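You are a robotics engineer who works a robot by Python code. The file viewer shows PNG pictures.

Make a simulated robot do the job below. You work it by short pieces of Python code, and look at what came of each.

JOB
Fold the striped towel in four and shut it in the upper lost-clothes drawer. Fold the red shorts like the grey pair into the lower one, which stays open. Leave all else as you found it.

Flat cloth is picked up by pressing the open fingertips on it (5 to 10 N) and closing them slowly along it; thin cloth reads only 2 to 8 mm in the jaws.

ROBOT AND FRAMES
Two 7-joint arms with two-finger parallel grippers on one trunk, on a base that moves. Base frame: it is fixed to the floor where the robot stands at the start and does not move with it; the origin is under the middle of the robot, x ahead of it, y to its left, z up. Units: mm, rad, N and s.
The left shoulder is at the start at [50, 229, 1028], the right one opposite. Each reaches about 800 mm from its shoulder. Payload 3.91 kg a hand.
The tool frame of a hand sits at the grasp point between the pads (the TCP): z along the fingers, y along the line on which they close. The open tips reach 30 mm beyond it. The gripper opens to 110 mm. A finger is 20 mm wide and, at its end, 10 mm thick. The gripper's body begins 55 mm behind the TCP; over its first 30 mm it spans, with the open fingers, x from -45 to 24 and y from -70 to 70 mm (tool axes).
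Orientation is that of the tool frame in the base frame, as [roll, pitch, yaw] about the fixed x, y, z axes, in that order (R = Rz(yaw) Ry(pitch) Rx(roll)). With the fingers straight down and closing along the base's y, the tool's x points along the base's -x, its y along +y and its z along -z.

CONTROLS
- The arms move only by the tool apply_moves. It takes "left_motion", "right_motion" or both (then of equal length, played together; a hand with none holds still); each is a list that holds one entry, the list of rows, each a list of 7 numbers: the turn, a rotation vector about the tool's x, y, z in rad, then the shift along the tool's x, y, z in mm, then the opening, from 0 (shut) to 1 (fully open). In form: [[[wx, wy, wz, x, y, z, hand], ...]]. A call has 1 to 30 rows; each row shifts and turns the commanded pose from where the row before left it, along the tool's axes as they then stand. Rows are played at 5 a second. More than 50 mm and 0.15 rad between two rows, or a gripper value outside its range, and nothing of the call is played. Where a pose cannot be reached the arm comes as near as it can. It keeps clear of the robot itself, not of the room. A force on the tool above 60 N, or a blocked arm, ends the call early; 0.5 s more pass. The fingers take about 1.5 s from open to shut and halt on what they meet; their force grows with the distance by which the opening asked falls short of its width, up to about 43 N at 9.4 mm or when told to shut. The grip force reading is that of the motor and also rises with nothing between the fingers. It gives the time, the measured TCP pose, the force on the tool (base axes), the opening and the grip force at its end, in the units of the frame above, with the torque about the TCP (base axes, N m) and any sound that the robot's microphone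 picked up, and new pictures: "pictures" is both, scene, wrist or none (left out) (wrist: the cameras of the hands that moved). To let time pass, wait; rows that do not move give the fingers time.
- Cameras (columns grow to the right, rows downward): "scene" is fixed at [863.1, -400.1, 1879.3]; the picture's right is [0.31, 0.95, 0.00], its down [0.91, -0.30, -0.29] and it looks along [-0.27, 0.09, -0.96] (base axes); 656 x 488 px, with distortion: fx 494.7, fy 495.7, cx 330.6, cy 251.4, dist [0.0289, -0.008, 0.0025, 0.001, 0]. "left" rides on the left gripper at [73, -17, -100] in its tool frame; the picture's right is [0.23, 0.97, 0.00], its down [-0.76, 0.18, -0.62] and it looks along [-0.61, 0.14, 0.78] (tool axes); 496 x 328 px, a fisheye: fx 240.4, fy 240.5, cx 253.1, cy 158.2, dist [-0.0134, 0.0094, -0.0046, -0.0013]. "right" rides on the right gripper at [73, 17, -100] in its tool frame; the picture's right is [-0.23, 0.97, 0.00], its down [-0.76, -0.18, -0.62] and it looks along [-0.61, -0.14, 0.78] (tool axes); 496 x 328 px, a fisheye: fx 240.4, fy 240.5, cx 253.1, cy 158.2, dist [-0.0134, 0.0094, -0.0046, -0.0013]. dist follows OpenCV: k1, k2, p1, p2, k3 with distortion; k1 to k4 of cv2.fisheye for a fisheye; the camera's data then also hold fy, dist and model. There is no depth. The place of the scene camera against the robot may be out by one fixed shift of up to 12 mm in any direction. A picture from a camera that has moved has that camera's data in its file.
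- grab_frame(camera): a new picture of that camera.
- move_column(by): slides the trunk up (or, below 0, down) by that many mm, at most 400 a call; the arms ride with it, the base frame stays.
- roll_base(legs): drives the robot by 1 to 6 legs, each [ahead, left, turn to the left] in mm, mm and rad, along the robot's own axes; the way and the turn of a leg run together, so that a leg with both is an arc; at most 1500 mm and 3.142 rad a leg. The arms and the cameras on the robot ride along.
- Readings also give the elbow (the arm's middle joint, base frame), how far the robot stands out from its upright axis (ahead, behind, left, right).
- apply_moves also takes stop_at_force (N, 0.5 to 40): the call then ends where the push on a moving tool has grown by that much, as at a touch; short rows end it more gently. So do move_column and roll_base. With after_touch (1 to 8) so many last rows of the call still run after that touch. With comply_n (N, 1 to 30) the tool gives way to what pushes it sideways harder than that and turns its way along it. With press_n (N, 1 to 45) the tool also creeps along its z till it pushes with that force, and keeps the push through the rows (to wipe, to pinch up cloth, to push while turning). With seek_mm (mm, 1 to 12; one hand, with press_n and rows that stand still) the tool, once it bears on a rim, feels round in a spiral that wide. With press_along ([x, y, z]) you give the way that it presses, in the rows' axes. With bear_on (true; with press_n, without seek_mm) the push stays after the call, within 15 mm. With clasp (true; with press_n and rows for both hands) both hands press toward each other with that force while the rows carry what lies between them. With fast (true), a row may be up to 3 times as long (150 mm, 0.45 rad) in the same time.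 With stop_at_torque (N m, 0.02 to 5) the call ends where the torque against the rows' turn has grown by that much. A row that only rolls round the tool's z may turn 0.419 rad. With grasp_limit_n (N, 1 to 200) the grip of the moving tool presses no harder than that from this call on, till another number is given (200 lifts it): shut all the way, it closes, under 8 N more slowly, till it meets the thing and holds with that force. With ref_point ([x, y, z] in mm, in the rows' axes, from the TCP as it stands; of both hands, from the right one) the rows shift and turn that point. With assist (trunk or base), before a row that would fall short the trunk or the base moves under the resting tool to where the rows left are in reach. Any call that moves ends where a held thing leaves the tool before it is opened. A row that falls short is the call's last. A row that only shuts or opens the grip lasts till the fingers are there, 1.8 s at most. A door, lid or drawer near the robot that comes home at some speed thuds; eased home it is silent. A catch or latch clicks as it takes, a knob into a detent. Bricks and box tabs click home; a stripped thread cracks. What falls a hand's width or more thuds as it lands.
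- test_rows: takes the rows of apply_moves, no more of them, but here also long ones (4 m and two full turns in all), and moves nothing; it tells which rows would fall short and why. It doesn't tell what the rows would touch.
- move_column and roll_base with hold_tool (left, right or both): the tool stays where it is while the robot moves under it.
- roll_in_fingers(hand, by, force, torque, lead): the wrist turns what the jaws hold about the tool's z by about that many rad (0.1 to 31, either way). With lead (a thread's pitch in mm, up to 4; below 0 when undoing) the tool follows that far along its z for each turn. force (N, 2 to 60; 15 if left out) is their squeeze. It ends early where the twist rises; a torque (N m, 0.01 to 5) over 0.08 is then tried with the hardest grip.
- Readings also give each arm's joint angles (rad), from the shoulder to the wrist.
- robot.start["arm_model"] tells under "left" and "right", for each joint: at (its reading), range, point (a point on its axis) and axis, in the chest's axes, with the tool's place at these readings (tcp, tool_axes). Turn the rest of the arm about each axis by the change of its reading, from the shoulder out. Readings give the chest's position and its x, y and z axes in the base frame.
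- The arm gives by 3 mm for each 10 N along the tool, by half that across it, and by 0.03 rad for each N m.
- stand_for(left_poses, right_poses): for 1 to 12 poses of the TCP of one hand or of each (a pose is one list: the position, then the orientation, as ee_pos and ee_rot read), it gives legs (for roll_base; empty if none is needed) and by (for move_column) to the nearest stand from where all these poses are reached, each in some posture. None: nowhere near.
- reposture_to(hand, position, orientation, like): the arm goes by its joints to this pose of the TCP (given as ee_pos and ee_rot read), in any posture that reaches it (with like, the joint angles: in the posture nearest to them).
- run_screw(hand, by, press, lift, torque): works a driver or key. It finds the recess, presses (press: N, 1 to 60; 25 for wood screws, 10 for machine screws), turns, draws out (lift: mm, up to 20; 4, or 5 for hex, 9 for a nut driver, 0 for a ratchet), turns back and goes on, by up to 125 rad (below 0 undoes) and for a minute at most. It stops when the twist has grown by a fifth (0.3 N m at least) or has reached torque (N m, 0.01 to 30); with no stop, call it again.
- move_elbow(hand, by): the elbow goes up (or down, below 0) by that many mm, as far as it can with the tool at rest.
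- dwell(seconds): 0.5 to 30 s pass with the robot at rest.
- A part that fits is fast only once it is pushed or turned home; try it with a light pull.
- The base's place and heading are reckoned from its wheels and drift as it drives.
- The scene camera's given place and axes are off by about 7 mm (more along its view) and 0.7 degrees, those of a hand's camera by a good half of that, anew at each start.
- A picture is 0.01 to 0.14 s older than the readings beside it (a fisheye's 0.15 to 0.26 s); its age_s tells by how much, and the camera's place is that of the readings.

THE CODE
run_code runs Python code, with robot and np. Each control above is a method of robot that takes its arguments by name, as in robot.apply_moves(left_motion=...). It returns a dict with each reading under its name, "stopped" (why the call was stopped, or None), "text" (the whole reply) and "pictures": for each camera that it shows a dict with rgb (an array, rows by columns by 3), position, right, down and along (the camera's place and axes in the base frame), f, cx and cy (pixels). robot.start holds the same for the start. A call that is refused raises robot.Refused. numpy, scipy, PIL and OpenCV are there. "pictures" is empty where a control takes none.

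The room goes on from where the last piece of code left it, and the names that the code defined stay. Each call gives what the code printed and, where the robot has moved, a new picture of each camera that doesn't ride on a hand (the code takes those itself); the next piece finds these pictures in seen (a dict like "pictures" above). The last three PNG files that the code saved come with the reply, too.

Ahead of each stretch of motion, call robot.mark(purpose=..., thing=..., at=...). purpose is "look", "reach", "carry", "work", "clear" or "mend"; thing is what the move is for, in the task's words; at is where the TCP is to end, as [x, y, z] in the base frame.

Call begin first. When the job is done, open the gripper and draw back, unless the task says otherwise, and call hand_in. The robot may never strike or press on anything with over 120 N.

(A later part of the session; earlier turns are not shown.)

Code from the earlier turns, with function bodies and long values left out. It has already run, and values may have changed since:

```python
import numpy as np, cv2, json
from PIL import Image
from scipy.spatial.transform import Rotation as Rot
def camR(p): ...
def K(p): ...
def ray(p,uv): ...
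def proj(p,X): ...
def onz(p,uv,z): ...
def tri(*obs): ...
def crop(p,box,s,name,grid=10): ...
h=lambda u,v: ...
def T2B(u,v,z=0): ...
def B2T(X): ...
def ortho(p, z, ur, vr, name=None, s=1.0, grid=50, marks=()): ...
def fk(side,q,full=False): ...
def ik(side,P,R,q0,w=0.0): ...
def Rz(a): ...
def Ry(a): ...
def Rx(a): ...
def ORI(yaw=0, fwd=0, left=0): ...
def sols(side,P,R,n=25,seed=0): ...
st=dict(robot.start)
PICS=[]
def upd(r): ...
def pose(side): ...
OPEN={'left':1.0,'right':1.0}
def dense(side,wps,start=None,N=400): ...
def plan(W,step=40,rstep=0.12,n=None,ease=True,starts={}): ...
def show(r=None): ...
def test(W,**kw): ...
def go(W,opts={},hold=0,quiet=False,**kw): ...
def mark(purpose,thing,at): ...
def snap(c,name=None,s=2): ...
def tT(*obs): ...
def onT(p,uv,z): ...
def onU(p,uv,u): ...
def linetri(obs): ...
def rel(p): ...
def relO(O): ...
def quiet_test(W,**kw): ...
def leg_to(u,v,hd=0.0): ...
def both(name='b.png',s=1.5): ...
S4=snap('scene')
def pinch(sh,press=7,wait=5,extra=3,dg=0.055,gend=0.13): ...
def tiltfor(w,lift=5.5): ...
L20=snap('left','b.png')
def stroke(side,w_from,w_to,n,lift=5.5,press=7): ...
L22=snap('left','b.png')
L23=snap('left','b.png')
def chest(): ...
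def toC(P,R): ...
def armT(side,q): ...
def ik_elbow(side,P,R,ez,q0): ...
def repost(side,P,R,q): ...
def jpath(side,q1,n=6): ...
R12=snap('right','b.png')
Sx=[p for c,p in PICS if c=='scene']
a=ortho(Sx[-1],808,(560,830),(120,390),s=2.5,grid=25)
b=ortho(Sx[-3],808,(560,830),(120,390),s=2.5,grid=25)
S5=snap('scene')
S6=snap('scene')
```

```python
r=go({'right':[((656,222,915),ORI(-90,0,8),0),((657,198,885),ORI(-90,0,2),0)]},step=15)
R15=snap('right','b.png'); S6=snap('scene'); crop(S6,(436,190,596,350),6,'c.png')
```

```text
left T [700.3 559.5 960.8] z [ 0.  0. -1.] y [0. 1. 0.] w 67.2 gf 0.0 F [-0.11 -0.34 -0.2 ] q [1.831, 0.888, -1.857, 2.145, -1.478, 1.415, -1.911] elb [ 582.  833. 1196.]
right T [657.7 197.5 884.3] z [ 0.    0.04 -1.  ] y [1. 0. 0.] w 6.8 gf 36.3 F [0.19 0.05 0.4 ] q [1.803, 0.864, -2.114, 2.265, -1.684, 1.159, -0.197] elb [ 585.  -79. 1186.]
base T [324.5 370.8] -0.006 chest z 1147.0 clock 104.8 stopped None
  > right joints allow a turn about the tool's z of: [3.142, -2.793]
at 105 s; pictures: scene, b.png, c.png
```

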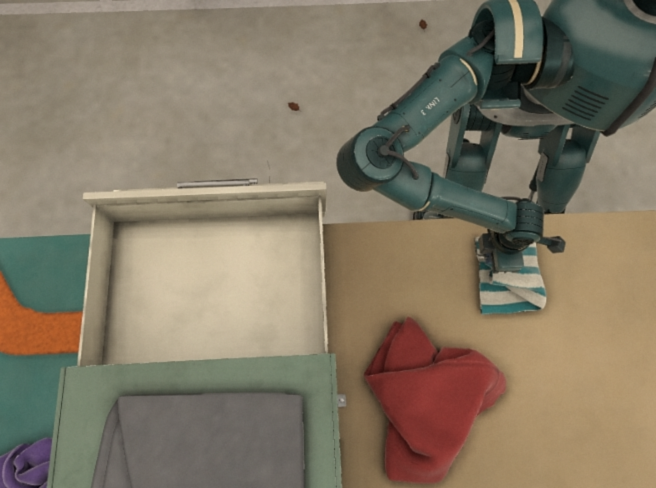

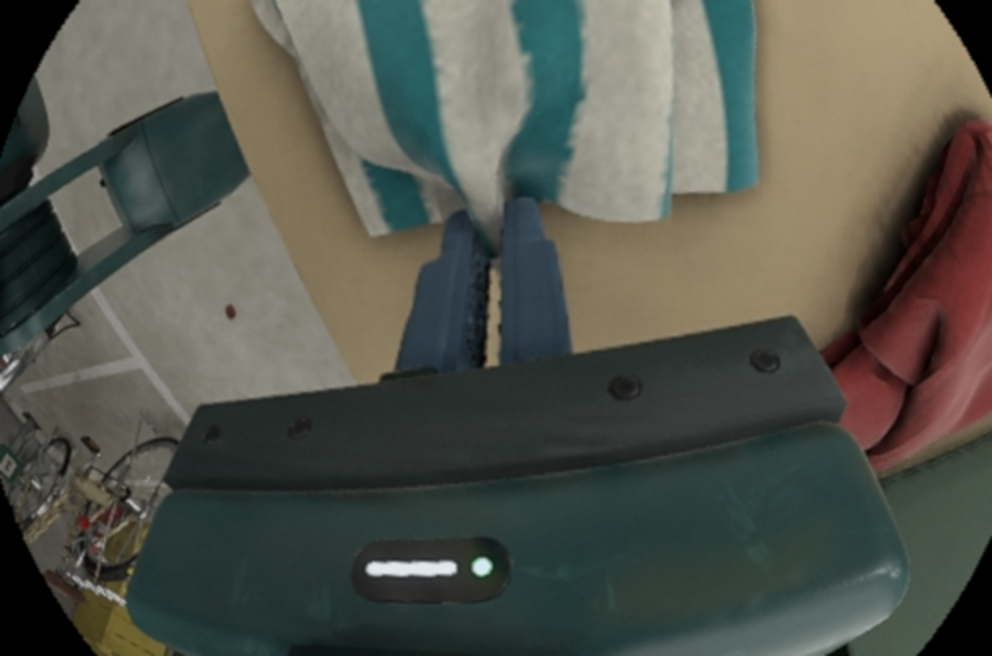

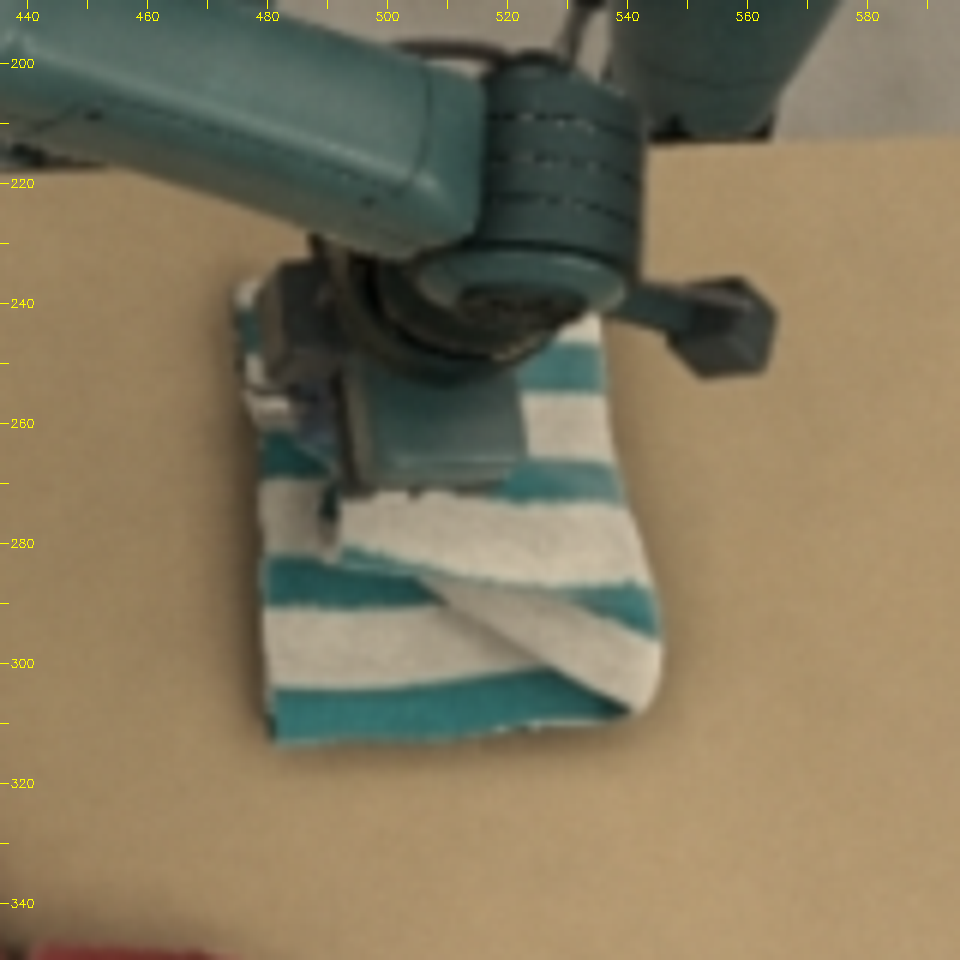

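```python
r=go({'right':[((655,193,856),ORI(-90),0)]},step=15,quiet=True)
rows=[[0]*7]*4+[[0,0,0,0,-2,0,g] for g in (0.14,0.21,0.28,0.35,0.35)]
r=upd(robot.apply_moves(right_motion=[rows],press_n=2)); OPEN['right']=0.35; show(r)
R16=snap('right','a.png')
P,R=pose('right')
mark('mend','striped towel',(712,195,850))
r=go({'right':[(P+[0,0,25],R,0.42),((700,195,900),ORI(-90),0.45)]},step=20)
R17=snap('right','b.png'); S6=snap('scene'); ortho(R17,820,(560,830),(120,390),'c.png',s=3,grid=25);
```

```text
left T [700.3 559.5 960.6] z [ 0.  0. -1.] y [0. 1. 0.] w 67.2 gf 0.0 F [-0.09 -0.44  0.  ] q [1.831, 0.888, -1.857, 2.145, -1.478, 1.415, -1.911] elb [ 582.  833. 1196.]
right T [645.  193.1 855.8] z [ 0.01 -0.   -1.  ] y [ 1.   -0.    0.01] w 38.8 gf 0.2 F [0.29 0.08 0.6 ] q [1.735, 0.841, -2.155, 2.278, -1.801, 1.154, -0.117] elb [ 591.  -75. 1172.]
base T [324.5 370.8] -0.006 chest z 1147.0 clock 108.6 stopped None
  > right joints allow a turn about the tool's z of: [3.142, -2.967]
left T [700.3 559.5 960.7] z [ 0.  0. -1.] y [0. 1. 0.] w 67.2 gf 0.0 F [-0.06 -0.53 -0.2 ] q [1.831, 0.888, -1.857, 2.145, -1.478, 1.415, -1.911] elb [ 582.  833. 1196.]
right T [700.  196.3 900.1] z [-0.01 -0.   -1.  ] y [ 1.    0.01 -0.01] w 48.8 gf 0.0 F [0.  0.  0.3] q [1.806, 0.81, -2.046, 2.114, -1.581, 1.234, -0.314] elb [ 596.  -66. 1191.]
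base T [324.5 370.8] -0.006 chest z 1147.0 clock 110.4 stopped None
  > right joints allow a turn about the tool's z of: [3.316, -2.618]
at 110 s; pictures: scene, a.png, b.png, c.png
```

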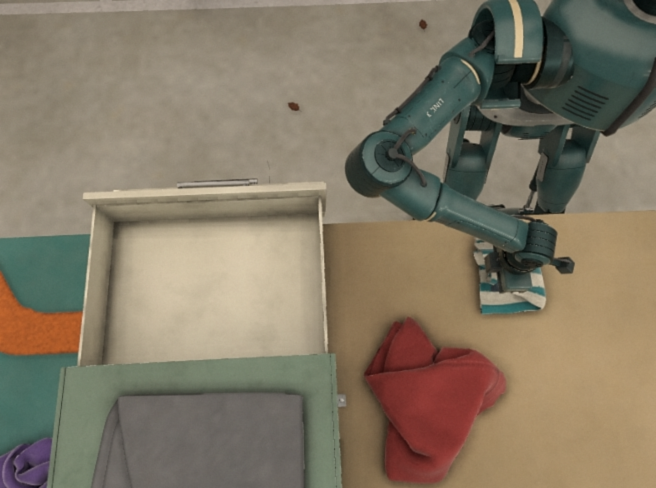

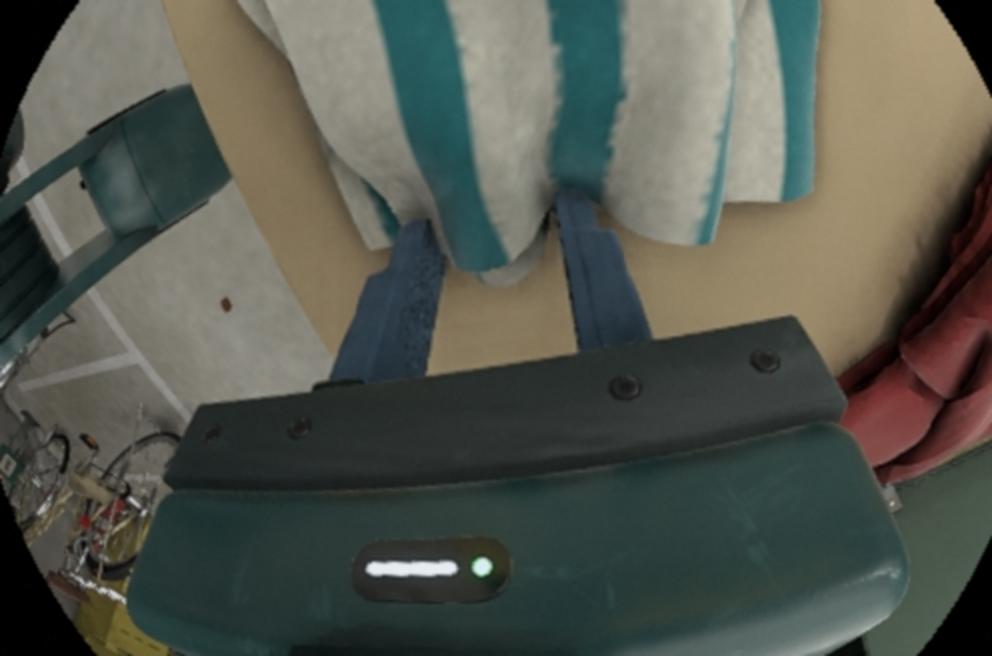

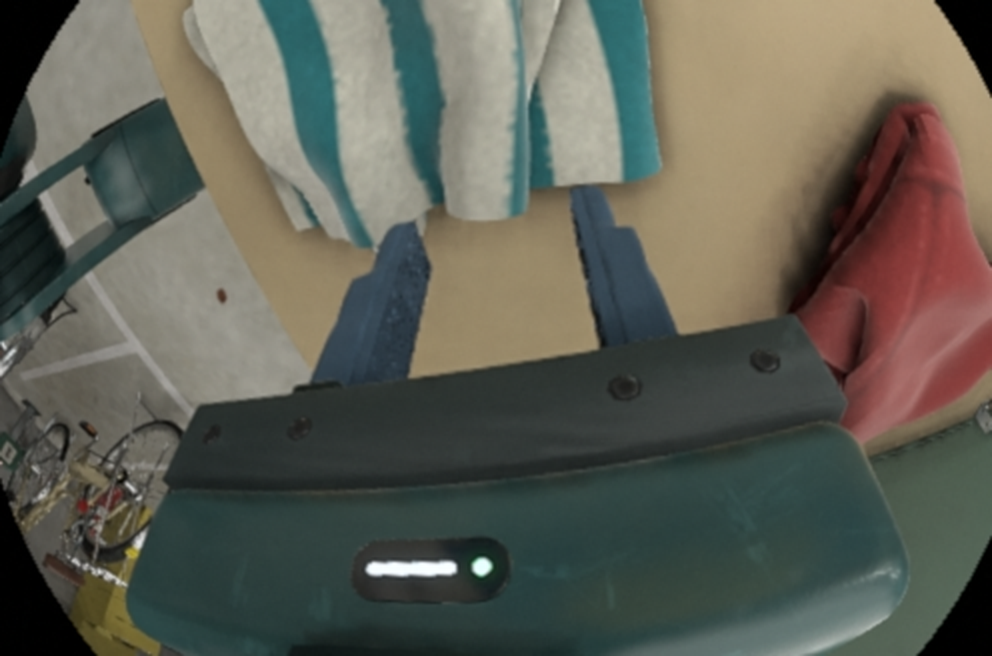

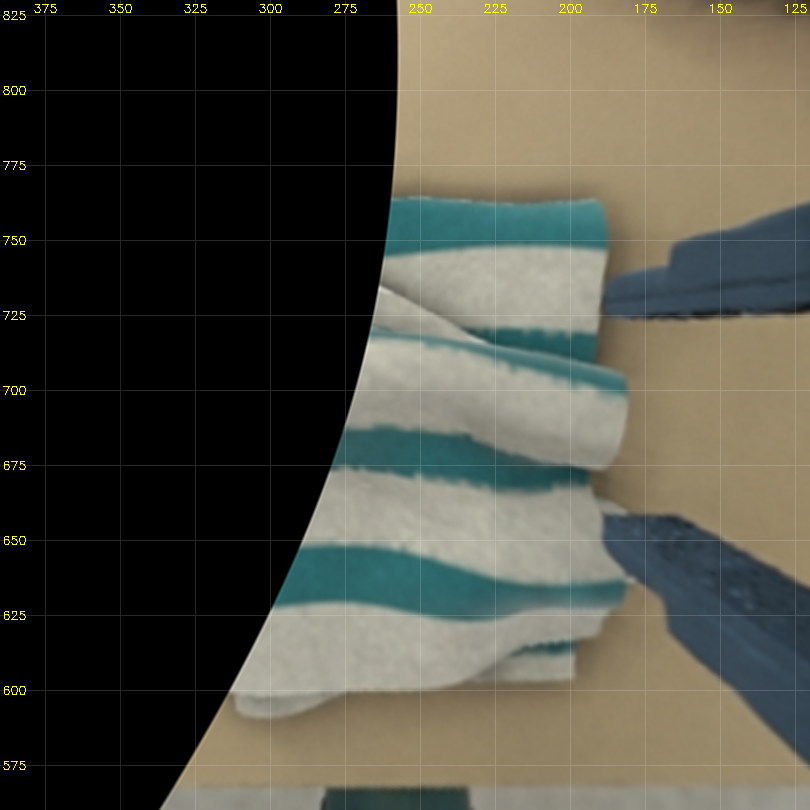

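```python
r=go({'right':[((693,200,875),ORI(-90),0.42),((692,200,856),ORI(-90),0.42)]},step=15,quiet=True); print(st['right_contact_force'])
R18=snap('right','a.png')
r=upd(robot.apply_moves(right_motion=[[[0,0,0,0,0,0,g] for g in (0.3,0.18,0,0)]])); OPEN['right']=0; print(st['right_grip_width'],st['right_grip_force'])
if st['right_grip_width']>3:
    mark('mend','striped towel',(730,198,895))
    r=go({'right':[((700,200,880),ORI(-90),0),((728,200,896),ORI(-90),0)]},step=15)
R19=snap('right','b.png'); S6=snap('scene'); crop(S6,(436,190,596,350),6,'c.png')
```

```text
[0.0, -0.1, 1.0]
4.8 42.7
left T [700.4 559.7 960.5] z [ 0.  0. -1.] y [0. 1. 0.] w 67.2 gf 0.1 F [-0.19 -0.05  0.  ] q [1.829, 0.888, -1.857, 2.145, -1.48, 1.414, -1.911] elb [ 582.  832. 1196.]
right T [728.  199.4 895.6] z [ 0.  0. -1.] y [1. 0. 0.] w 4.8 gf 43.2 F [-0.03  0.1   0.  ] q [1.794, 0.761, -2.051, 2.004, -1.555, 1.208, -0.377] elb [ 606.  -55. 1191.]
base T [324.5 370.8] -0.006 chest z 1147.5 clock 115.9 stopped None
  > right joints allow a turn about the tool's z of: [3.316, -2.618]
at 116 s; pictures: scene, a.png, b.png, c.png
```

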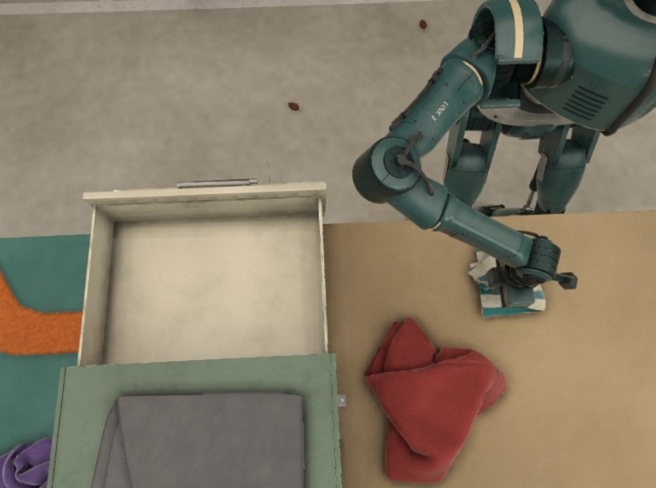

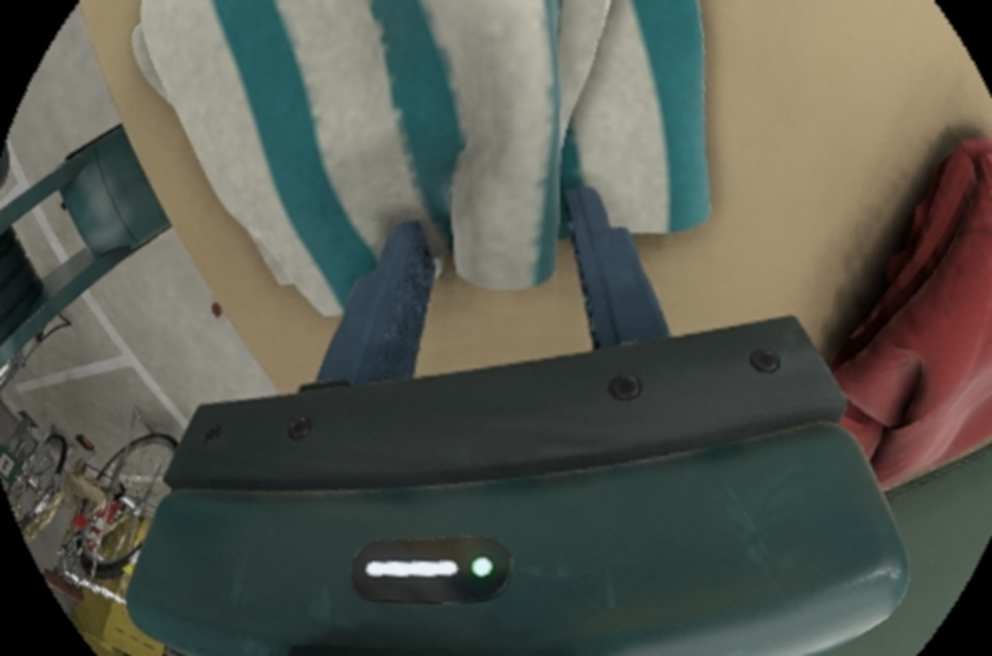

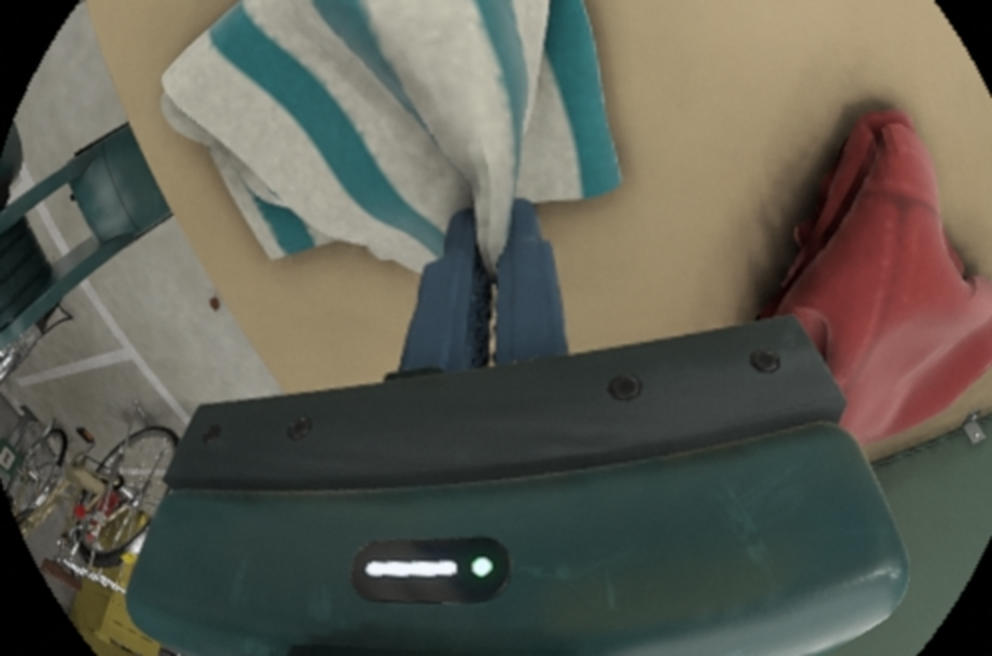

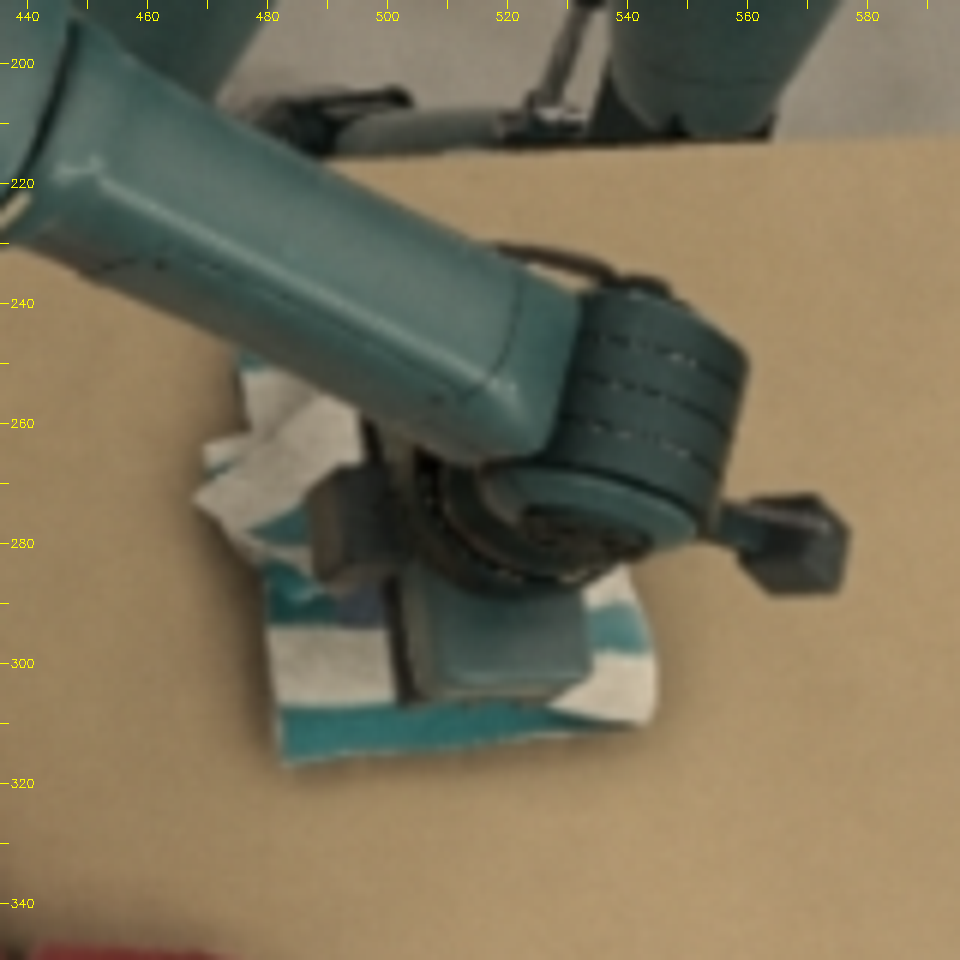

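```python
L24=snap('left'); crop(L24,(0,0,200,250),5,'a.png')
ortho(R19,815,(560,830),(120,390),'b.png',s=3,grid=25); crop(R19,(60,0,330,170),5,'c.png')
```

```text
at 116 s; pictures: a.png, b.png, c.png
```

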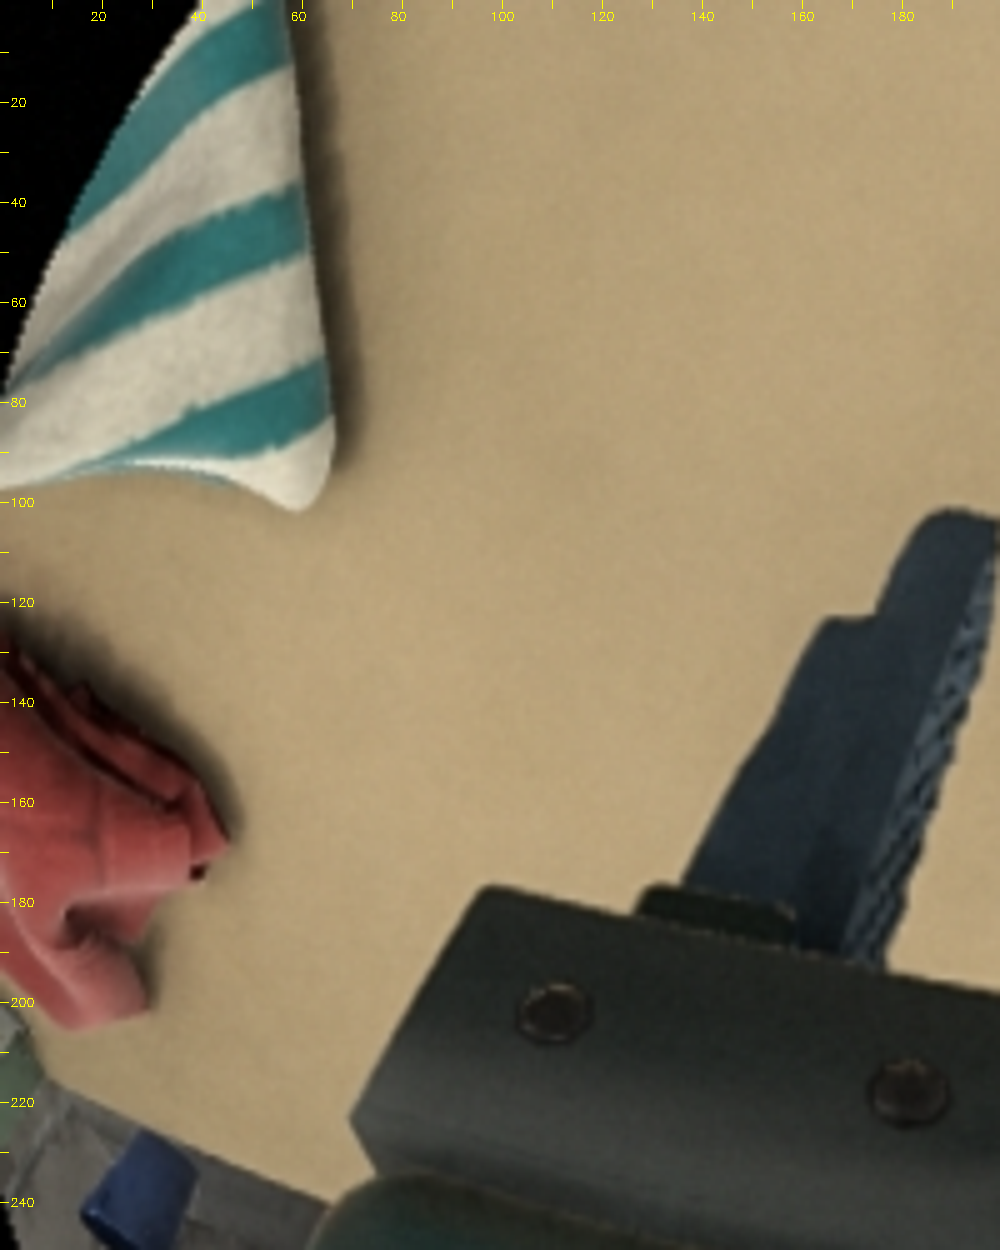

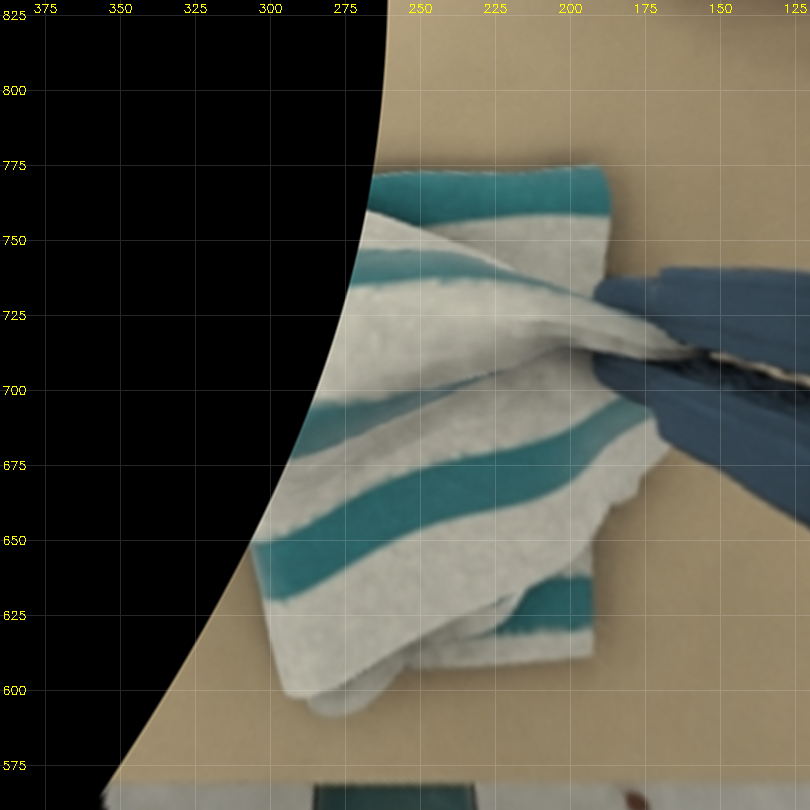

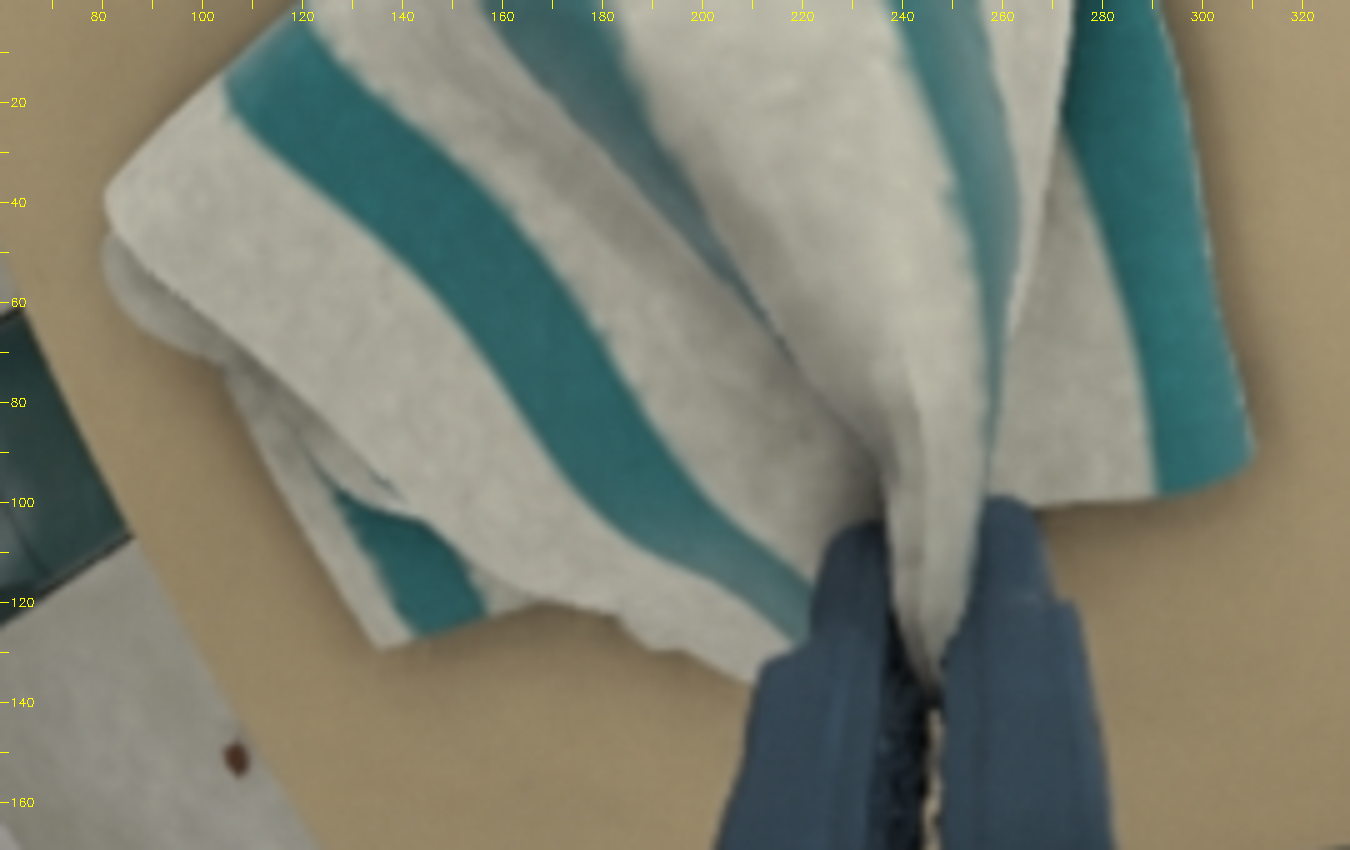

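```python
def tipTCP(tip,O): return np.array(tip,float)-O@np.array([0,0,30.])
O=ORI(-90,30)
W={'right':[(tipTCP((746,197,864),O),O,0)]}
n,t=quiet_test(W,step=15); print(n,t)
if 'every row' in t: r=go(W,step=15)
R20=snap('right','b.png'); S6=snap('scene'); crop(S6,(436,190,596,350),6,'c.png')
```

```text
6 every row is in reach
left T [700.4 559.7 960.7] z [ 0.  0. -1.] y [0. 1. 0.] w 67.2 gf 0.0 F [-0.26 -0.18  0.  ] q [1.831, 0.888, -1.855, 2.145, -1.478, 1.417, -1.911] elb [ 582.  833. 1195.]
right T [731.1 197.5 889.7] z [ 0.5  -0.01 -0.87] y [0.87 0.   0.5 ] w 4.7 gf 43.2 F [0.1  1.17 0.2 ] q [1.766, 0.829, -2.161, 2.313, -2.351, 1.18, 0.143] elb [ 593.  -71. 1179.]
base T [324.5 370.8] -0.006 chest z 1146.6 clock 117.4 stopped None
  > right joints allow a turn about the tool's z of: [3.84, -3.316]
at 117 s; pictures: scene, b.png, c.png
```

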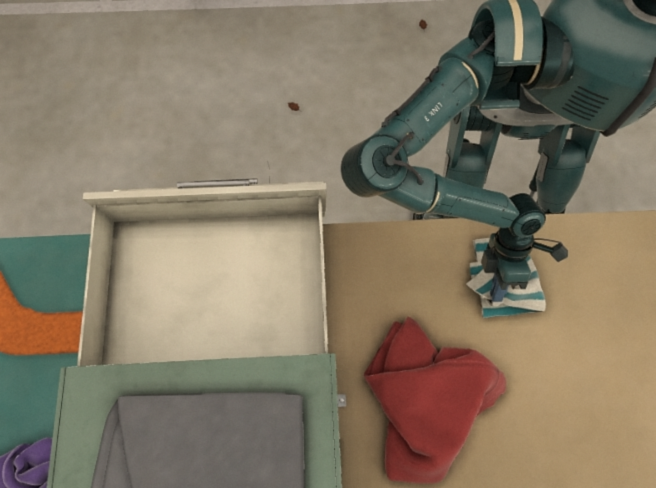

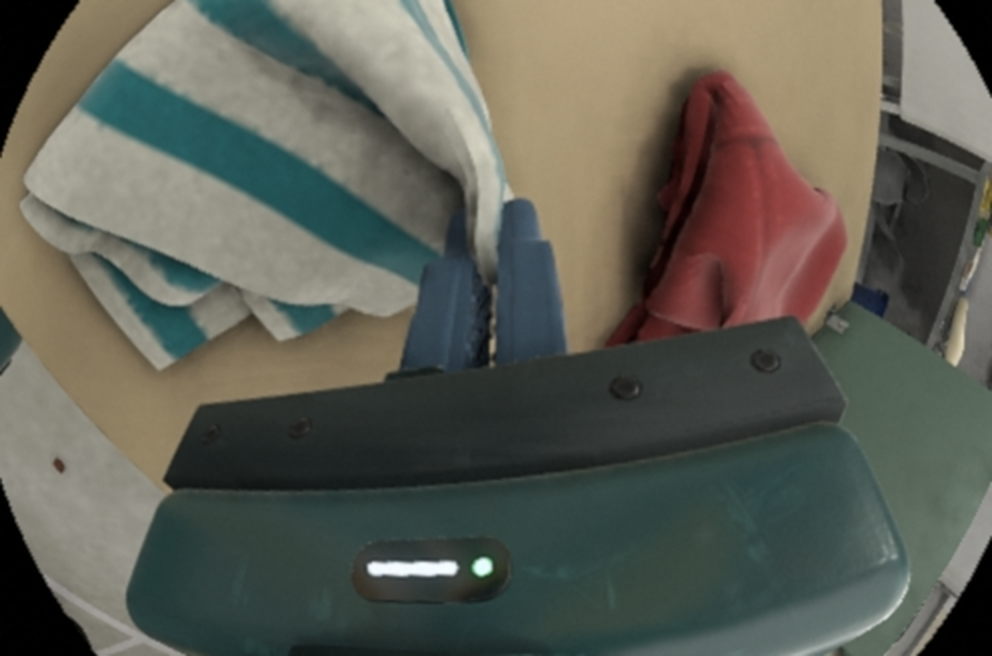

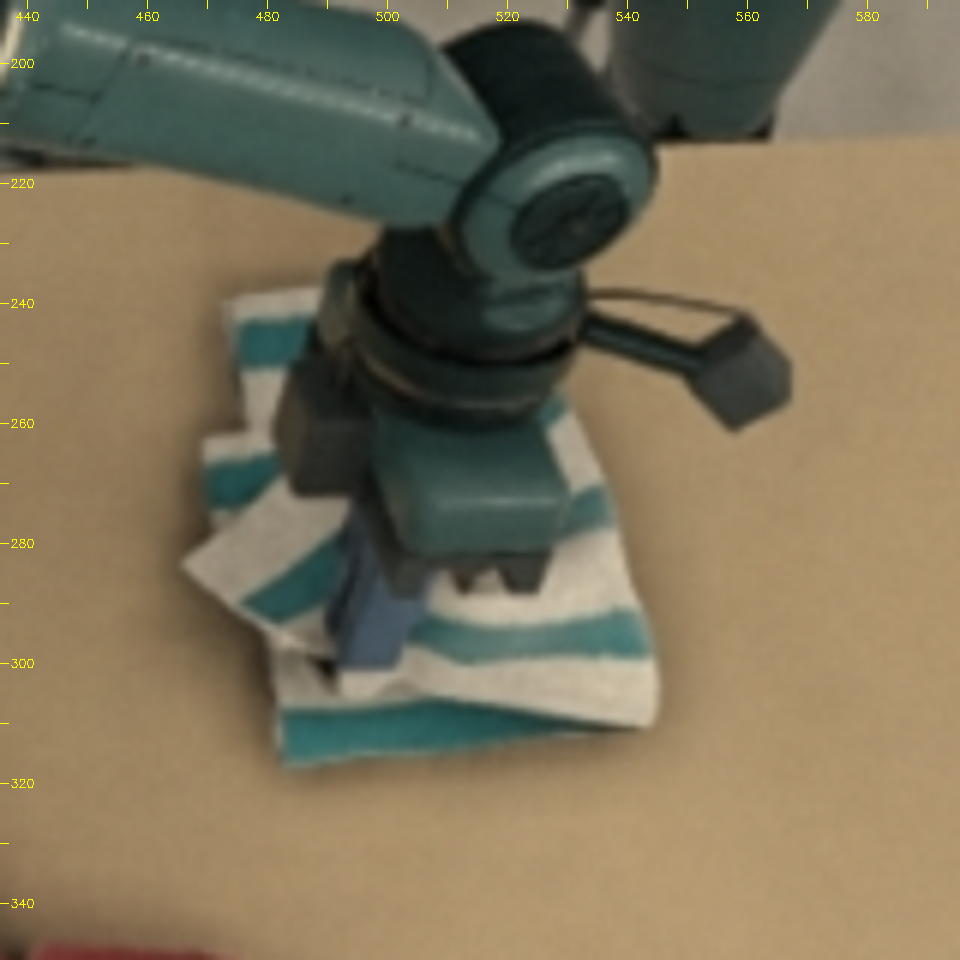

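```python
O=ORI(-90,28)
mark('mend','striped towel',tipTCP((748,195,834),O))
r=go({'right':[(tipTCP((748,195,834),O),O,0)]},step=10)
R21=snap('right','b.png'); S6=snap('scene'); crop(S6,(436,190,596,350),6,'c.png')
```

```text
left T [700.4 559.7 960.6] z [ 0.  0. -1.] y [0. 1. 0.] w 67.2 gf 0.0 F [-0.11 -0.34  0.  ] q [1.831, 0.888, -1.855, 2.145, -1.478, 1.415, -1.911] elb [ 582.  833. 1195.]
right T [734.  195.3 861. ] z [ 0.47 -0.   -0.88] y [ 0.88 -0.    0.47] w 4.7 gf 42.9 F [0.26 0.59 0.8 ] q [1.698, 0.819, -2.175, 2.251, -2.381, 1.129, 0.133] elb [ 597.  -69. 1164.]
base T [324.5 370.8] -0.006 chest z 1146.6 clock 119.1 stopped None
  > right joints allow a turn about the tool's z of: [3.84, -3.316]
at 119 s; pictures: scene, b.png, c.png
```

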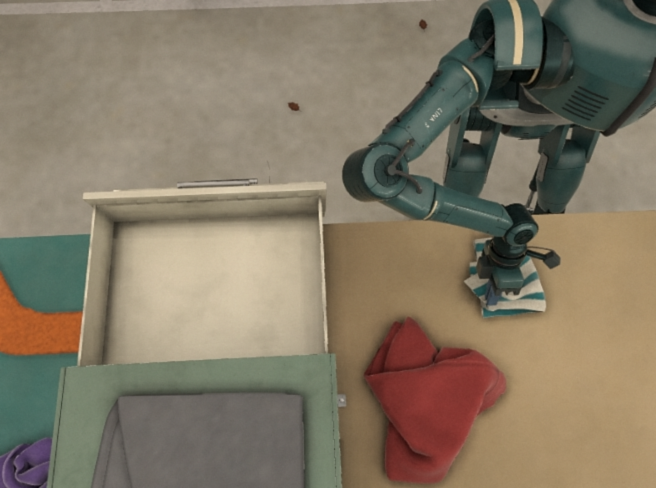

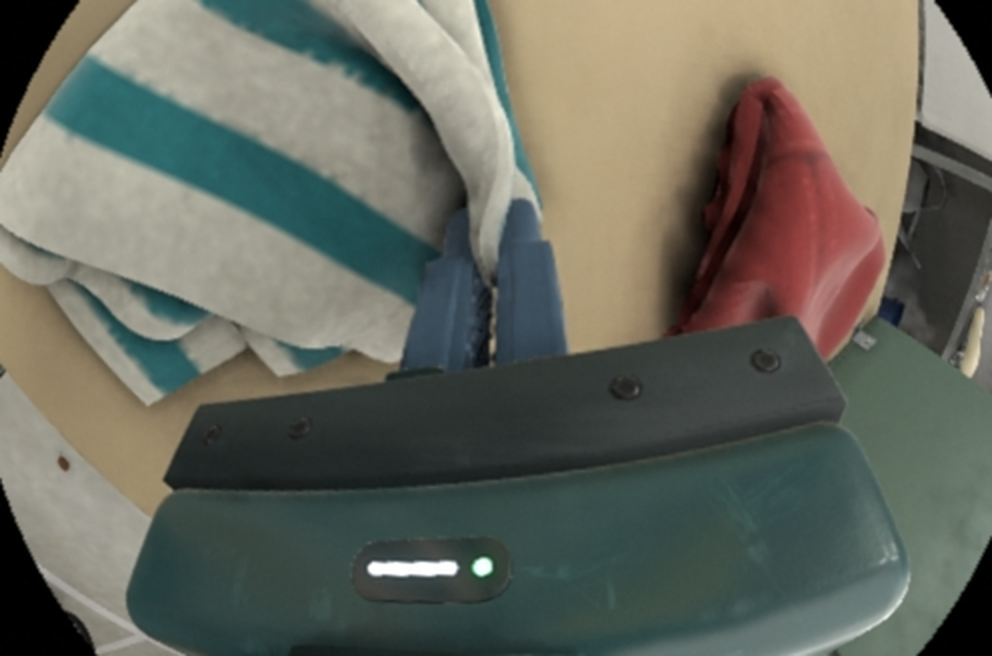

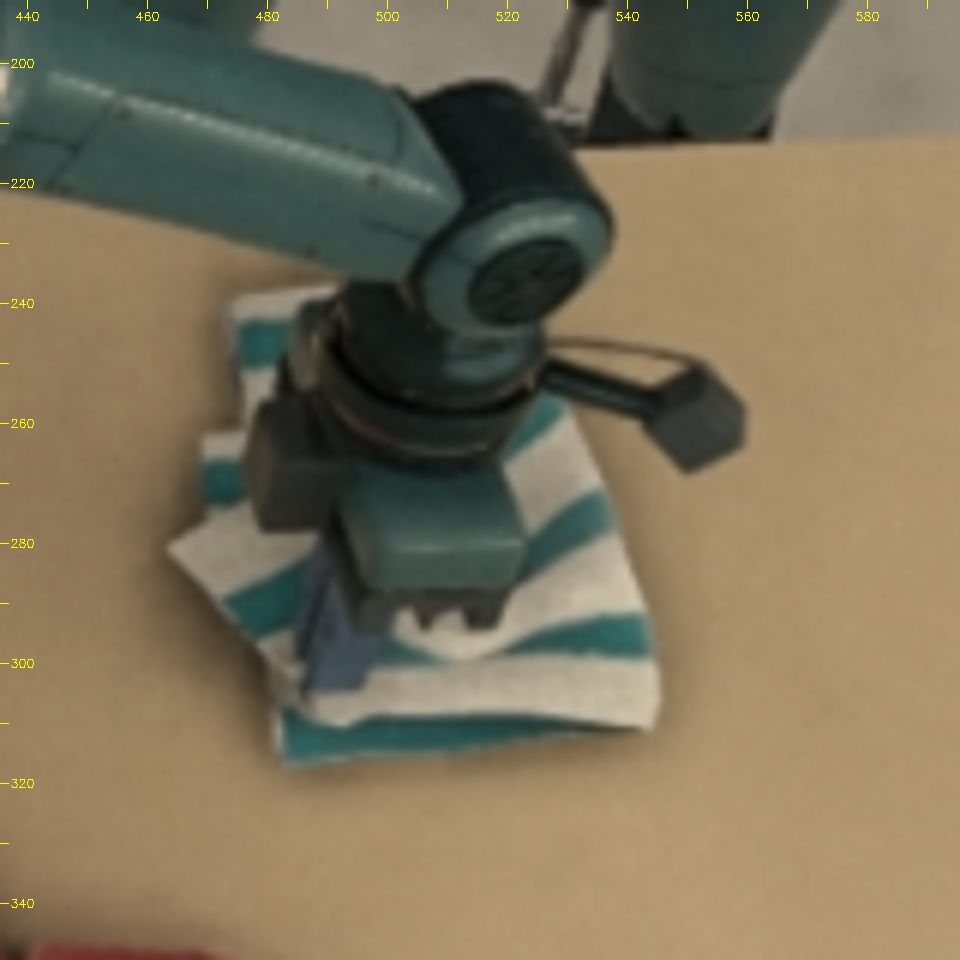

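```python
def stroke2(side,Of,w_from,w_to,n,lift=5.5,press=7,wait=0,sgn=1):
    P,R=pose(side); O=Of(tiltfor(w_from,lift)); c=P+O@np.array([0,sgn*(w_from/2+7),30]); Pp,Op=P,O; rows=[[0,0,0,0,0,0,OPEN[side]]]*wait
    for w in np.linspace(w_from,w_to,n+1)[1:]:
        O=Of(tiltfor(w,lift)); Pn=c-O@np.array([0,sgn*(w/2+7),30])
        rows.append([float(a) for a in np.r_[Rot.from_matrix(Op.T@O).as_rotvec(),Op.T@(Pn-Pp),w/110]]); Pp,Op=Pn,O
    rows.append([0,0,0,0,0,0,w_to/110])
    r=upd(robot.apply_moves(**{side+'_motion':[rows]},press_n=press)); OPEN[side]=w_to/110; show(r)
Of=lambda a: ORI(-90,-a)
O=Of(tiltfor(5,3)); print(tiltfor(5,3))
r=go({'right':[(tipTCP((749,196,828),O),O,0)]},step=15)
mark('mend','striped towel',(697,196,850))
stroke2('right',Of,5,108,14,lift=3,press=6,wait=5)
R22=snap('right','b.png'); S6=snap('scene'); crop(S6,(436,190,596,350),6,'c.png')
```

```text
11.536959032815489
left T [700.4 559.6 960.6] z [ 0.  0. -1.] y [0. 1. 0.] w 67.2 gf 0.0 F [-0.14 -0.25 -0.2 ] q [1.833, 0.888, -1.855, 2.145, -1.477, 1.417, -1.911] elb [ 582.  833. 1195.]
right T [755.4 195.7 856.9] z [-0.19  0.   -0.98] y [ 0.98  0.   -0.19] w 4.7 gf 43.2 F [ 0.2  -0.36  0.5 ] q [1.689, 0.644, -2.065, 1.698, -1.347, 1.246, -0.618] elb [ 632.  -27. 1168.]
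base T [324.5 370.8] -0.006 chest z 1146.3 clock 121.0 stopped None
  > right joints allow a turn about the tool's z of: [3.665, -2.269]
left T [700.3 559.6 960.6] z [ 0.  0. -1.] y [0. 1. 0.] w 67.2 gf 0.1 F [-0.11 -0.34 -0.2 ] q [1.831, 0.888, -1.855, 2.145, -1.478, 1.417, -1.911] elb [ 582.  833. 1195.]
right T [697.3 195.4 845.3] z [-0.03  0.   -1.  ] y [ 1.    0.   -0.03] w 108.2 gf 0.0 F [ 1.58 -0.09  4.8 ] q [1.719, 0.764, -2.14, 2.056, -1.667, 1.115, -0.3] elb [ 608.  -57. 1171.]
base T [324.5 370.8] -0.006 chest z 1146.4 clock 125.2 stopped None
  > right joints allow a turn about the tool's z of: [3.316, -2.618]
at 125 s; pictures: scene, b.png, c.png
```

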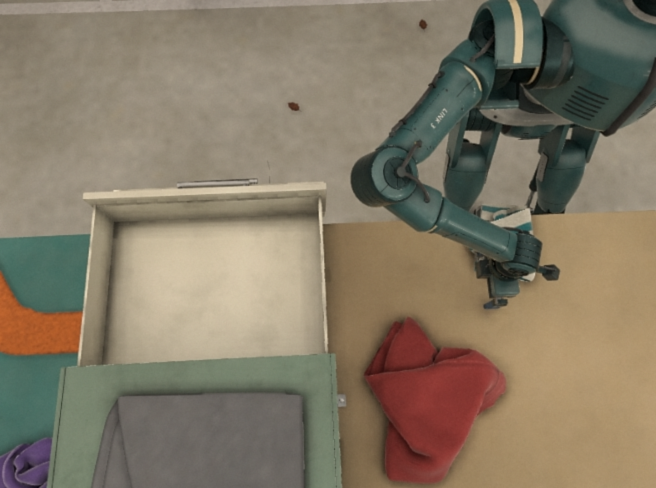

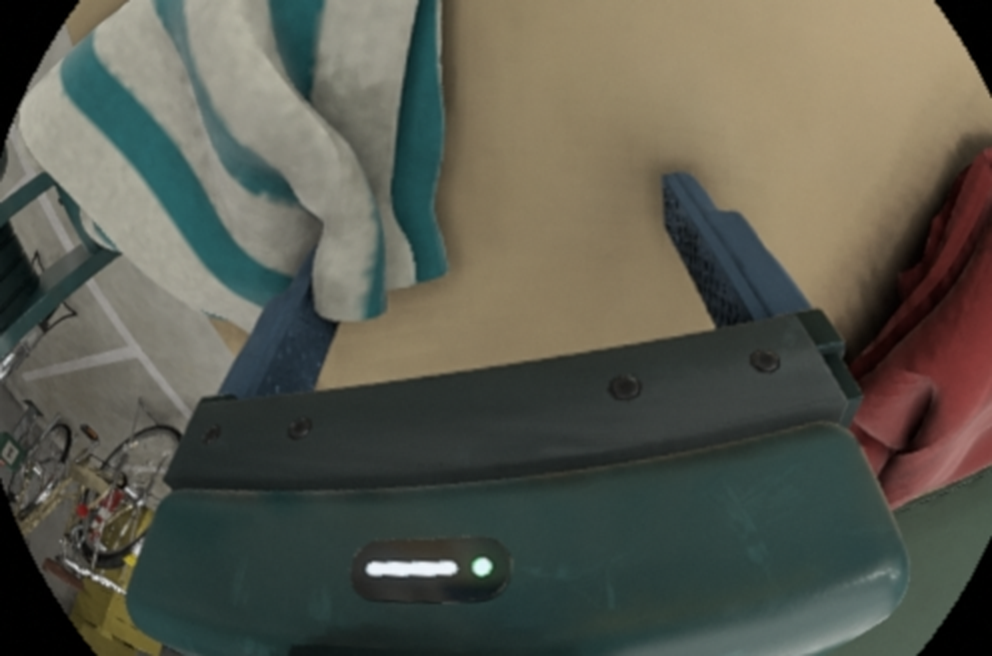

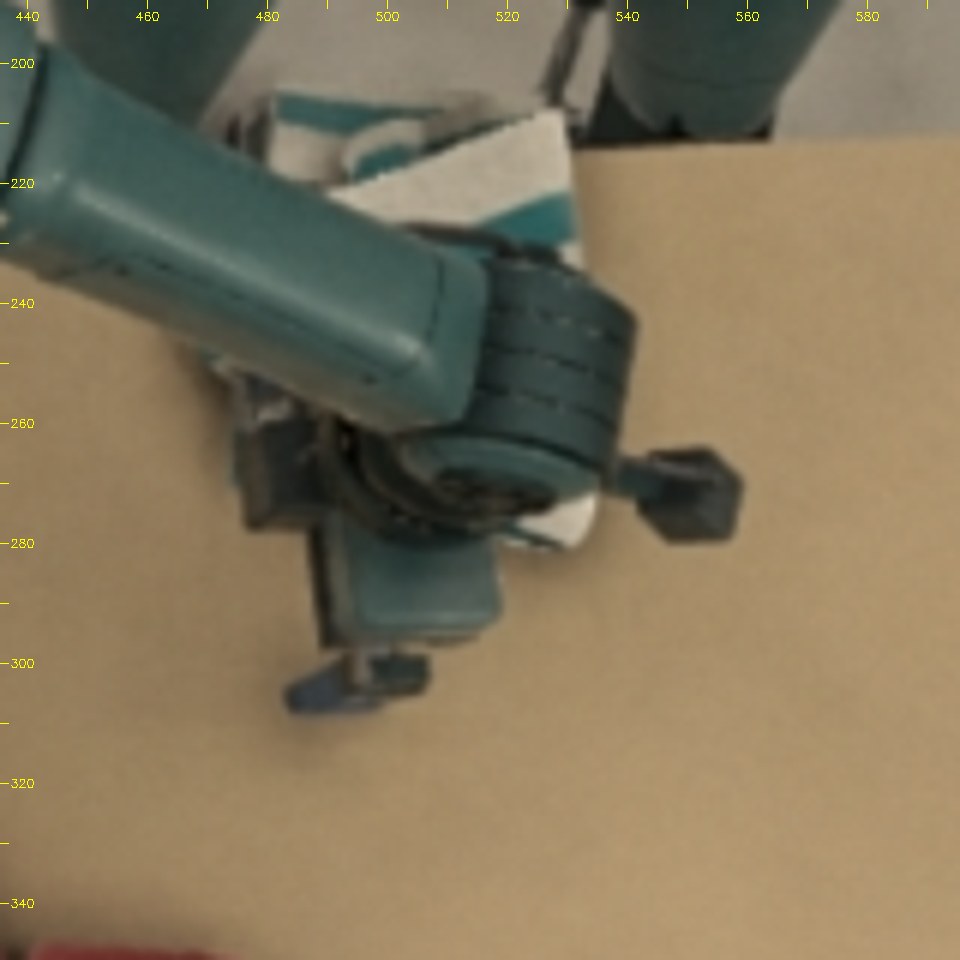

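```python
P,R=pose('right')
mark('mend','striped towel',P+[120,95,0])
rows,_=plan({'right':[(P+[45,22,0],R),(P+[120,95,0],R)]},step=14)
r=upd(robot.apply_moves(right_motion=[rows['right']],press_n=5)); show(r)
R23=snap('right','b.png'); S6=snap('scene'); crop(S6,(476,190,656,370),5,'c.png')
```

```text
left T [700.1 559.6 960.8] z [ 0.  0. -1.] y [0. 1. 0.] w 67.2 gf 0.2 F [-0.33 -0.3  -0.1 ] q [1.831, 0.888, -1.855, 2.145, -1.477, 1.417, -1.911] elb [ 582.  833. 1195.]
right T [815.9 289.6 844.8] z [-0.03 -0.   -1.  ] y [ 1.    0.01 -0.03] w 108.5 gf 0.6 F [-0.89 -1.69  5.7 ] q [1.6, 0.353, -1.979, 1.449, -1.456, 1.197, -0.522] elb [ 672.   56. 1147.]
base T [324.5 370.8] -0.006 chest z 1146.3 clock 128.5 stopped None
  > right joints allow a turn about the tool's z of: [3.491, -2.443]
at 129 s; pictures: scene, b.png, c.png
```

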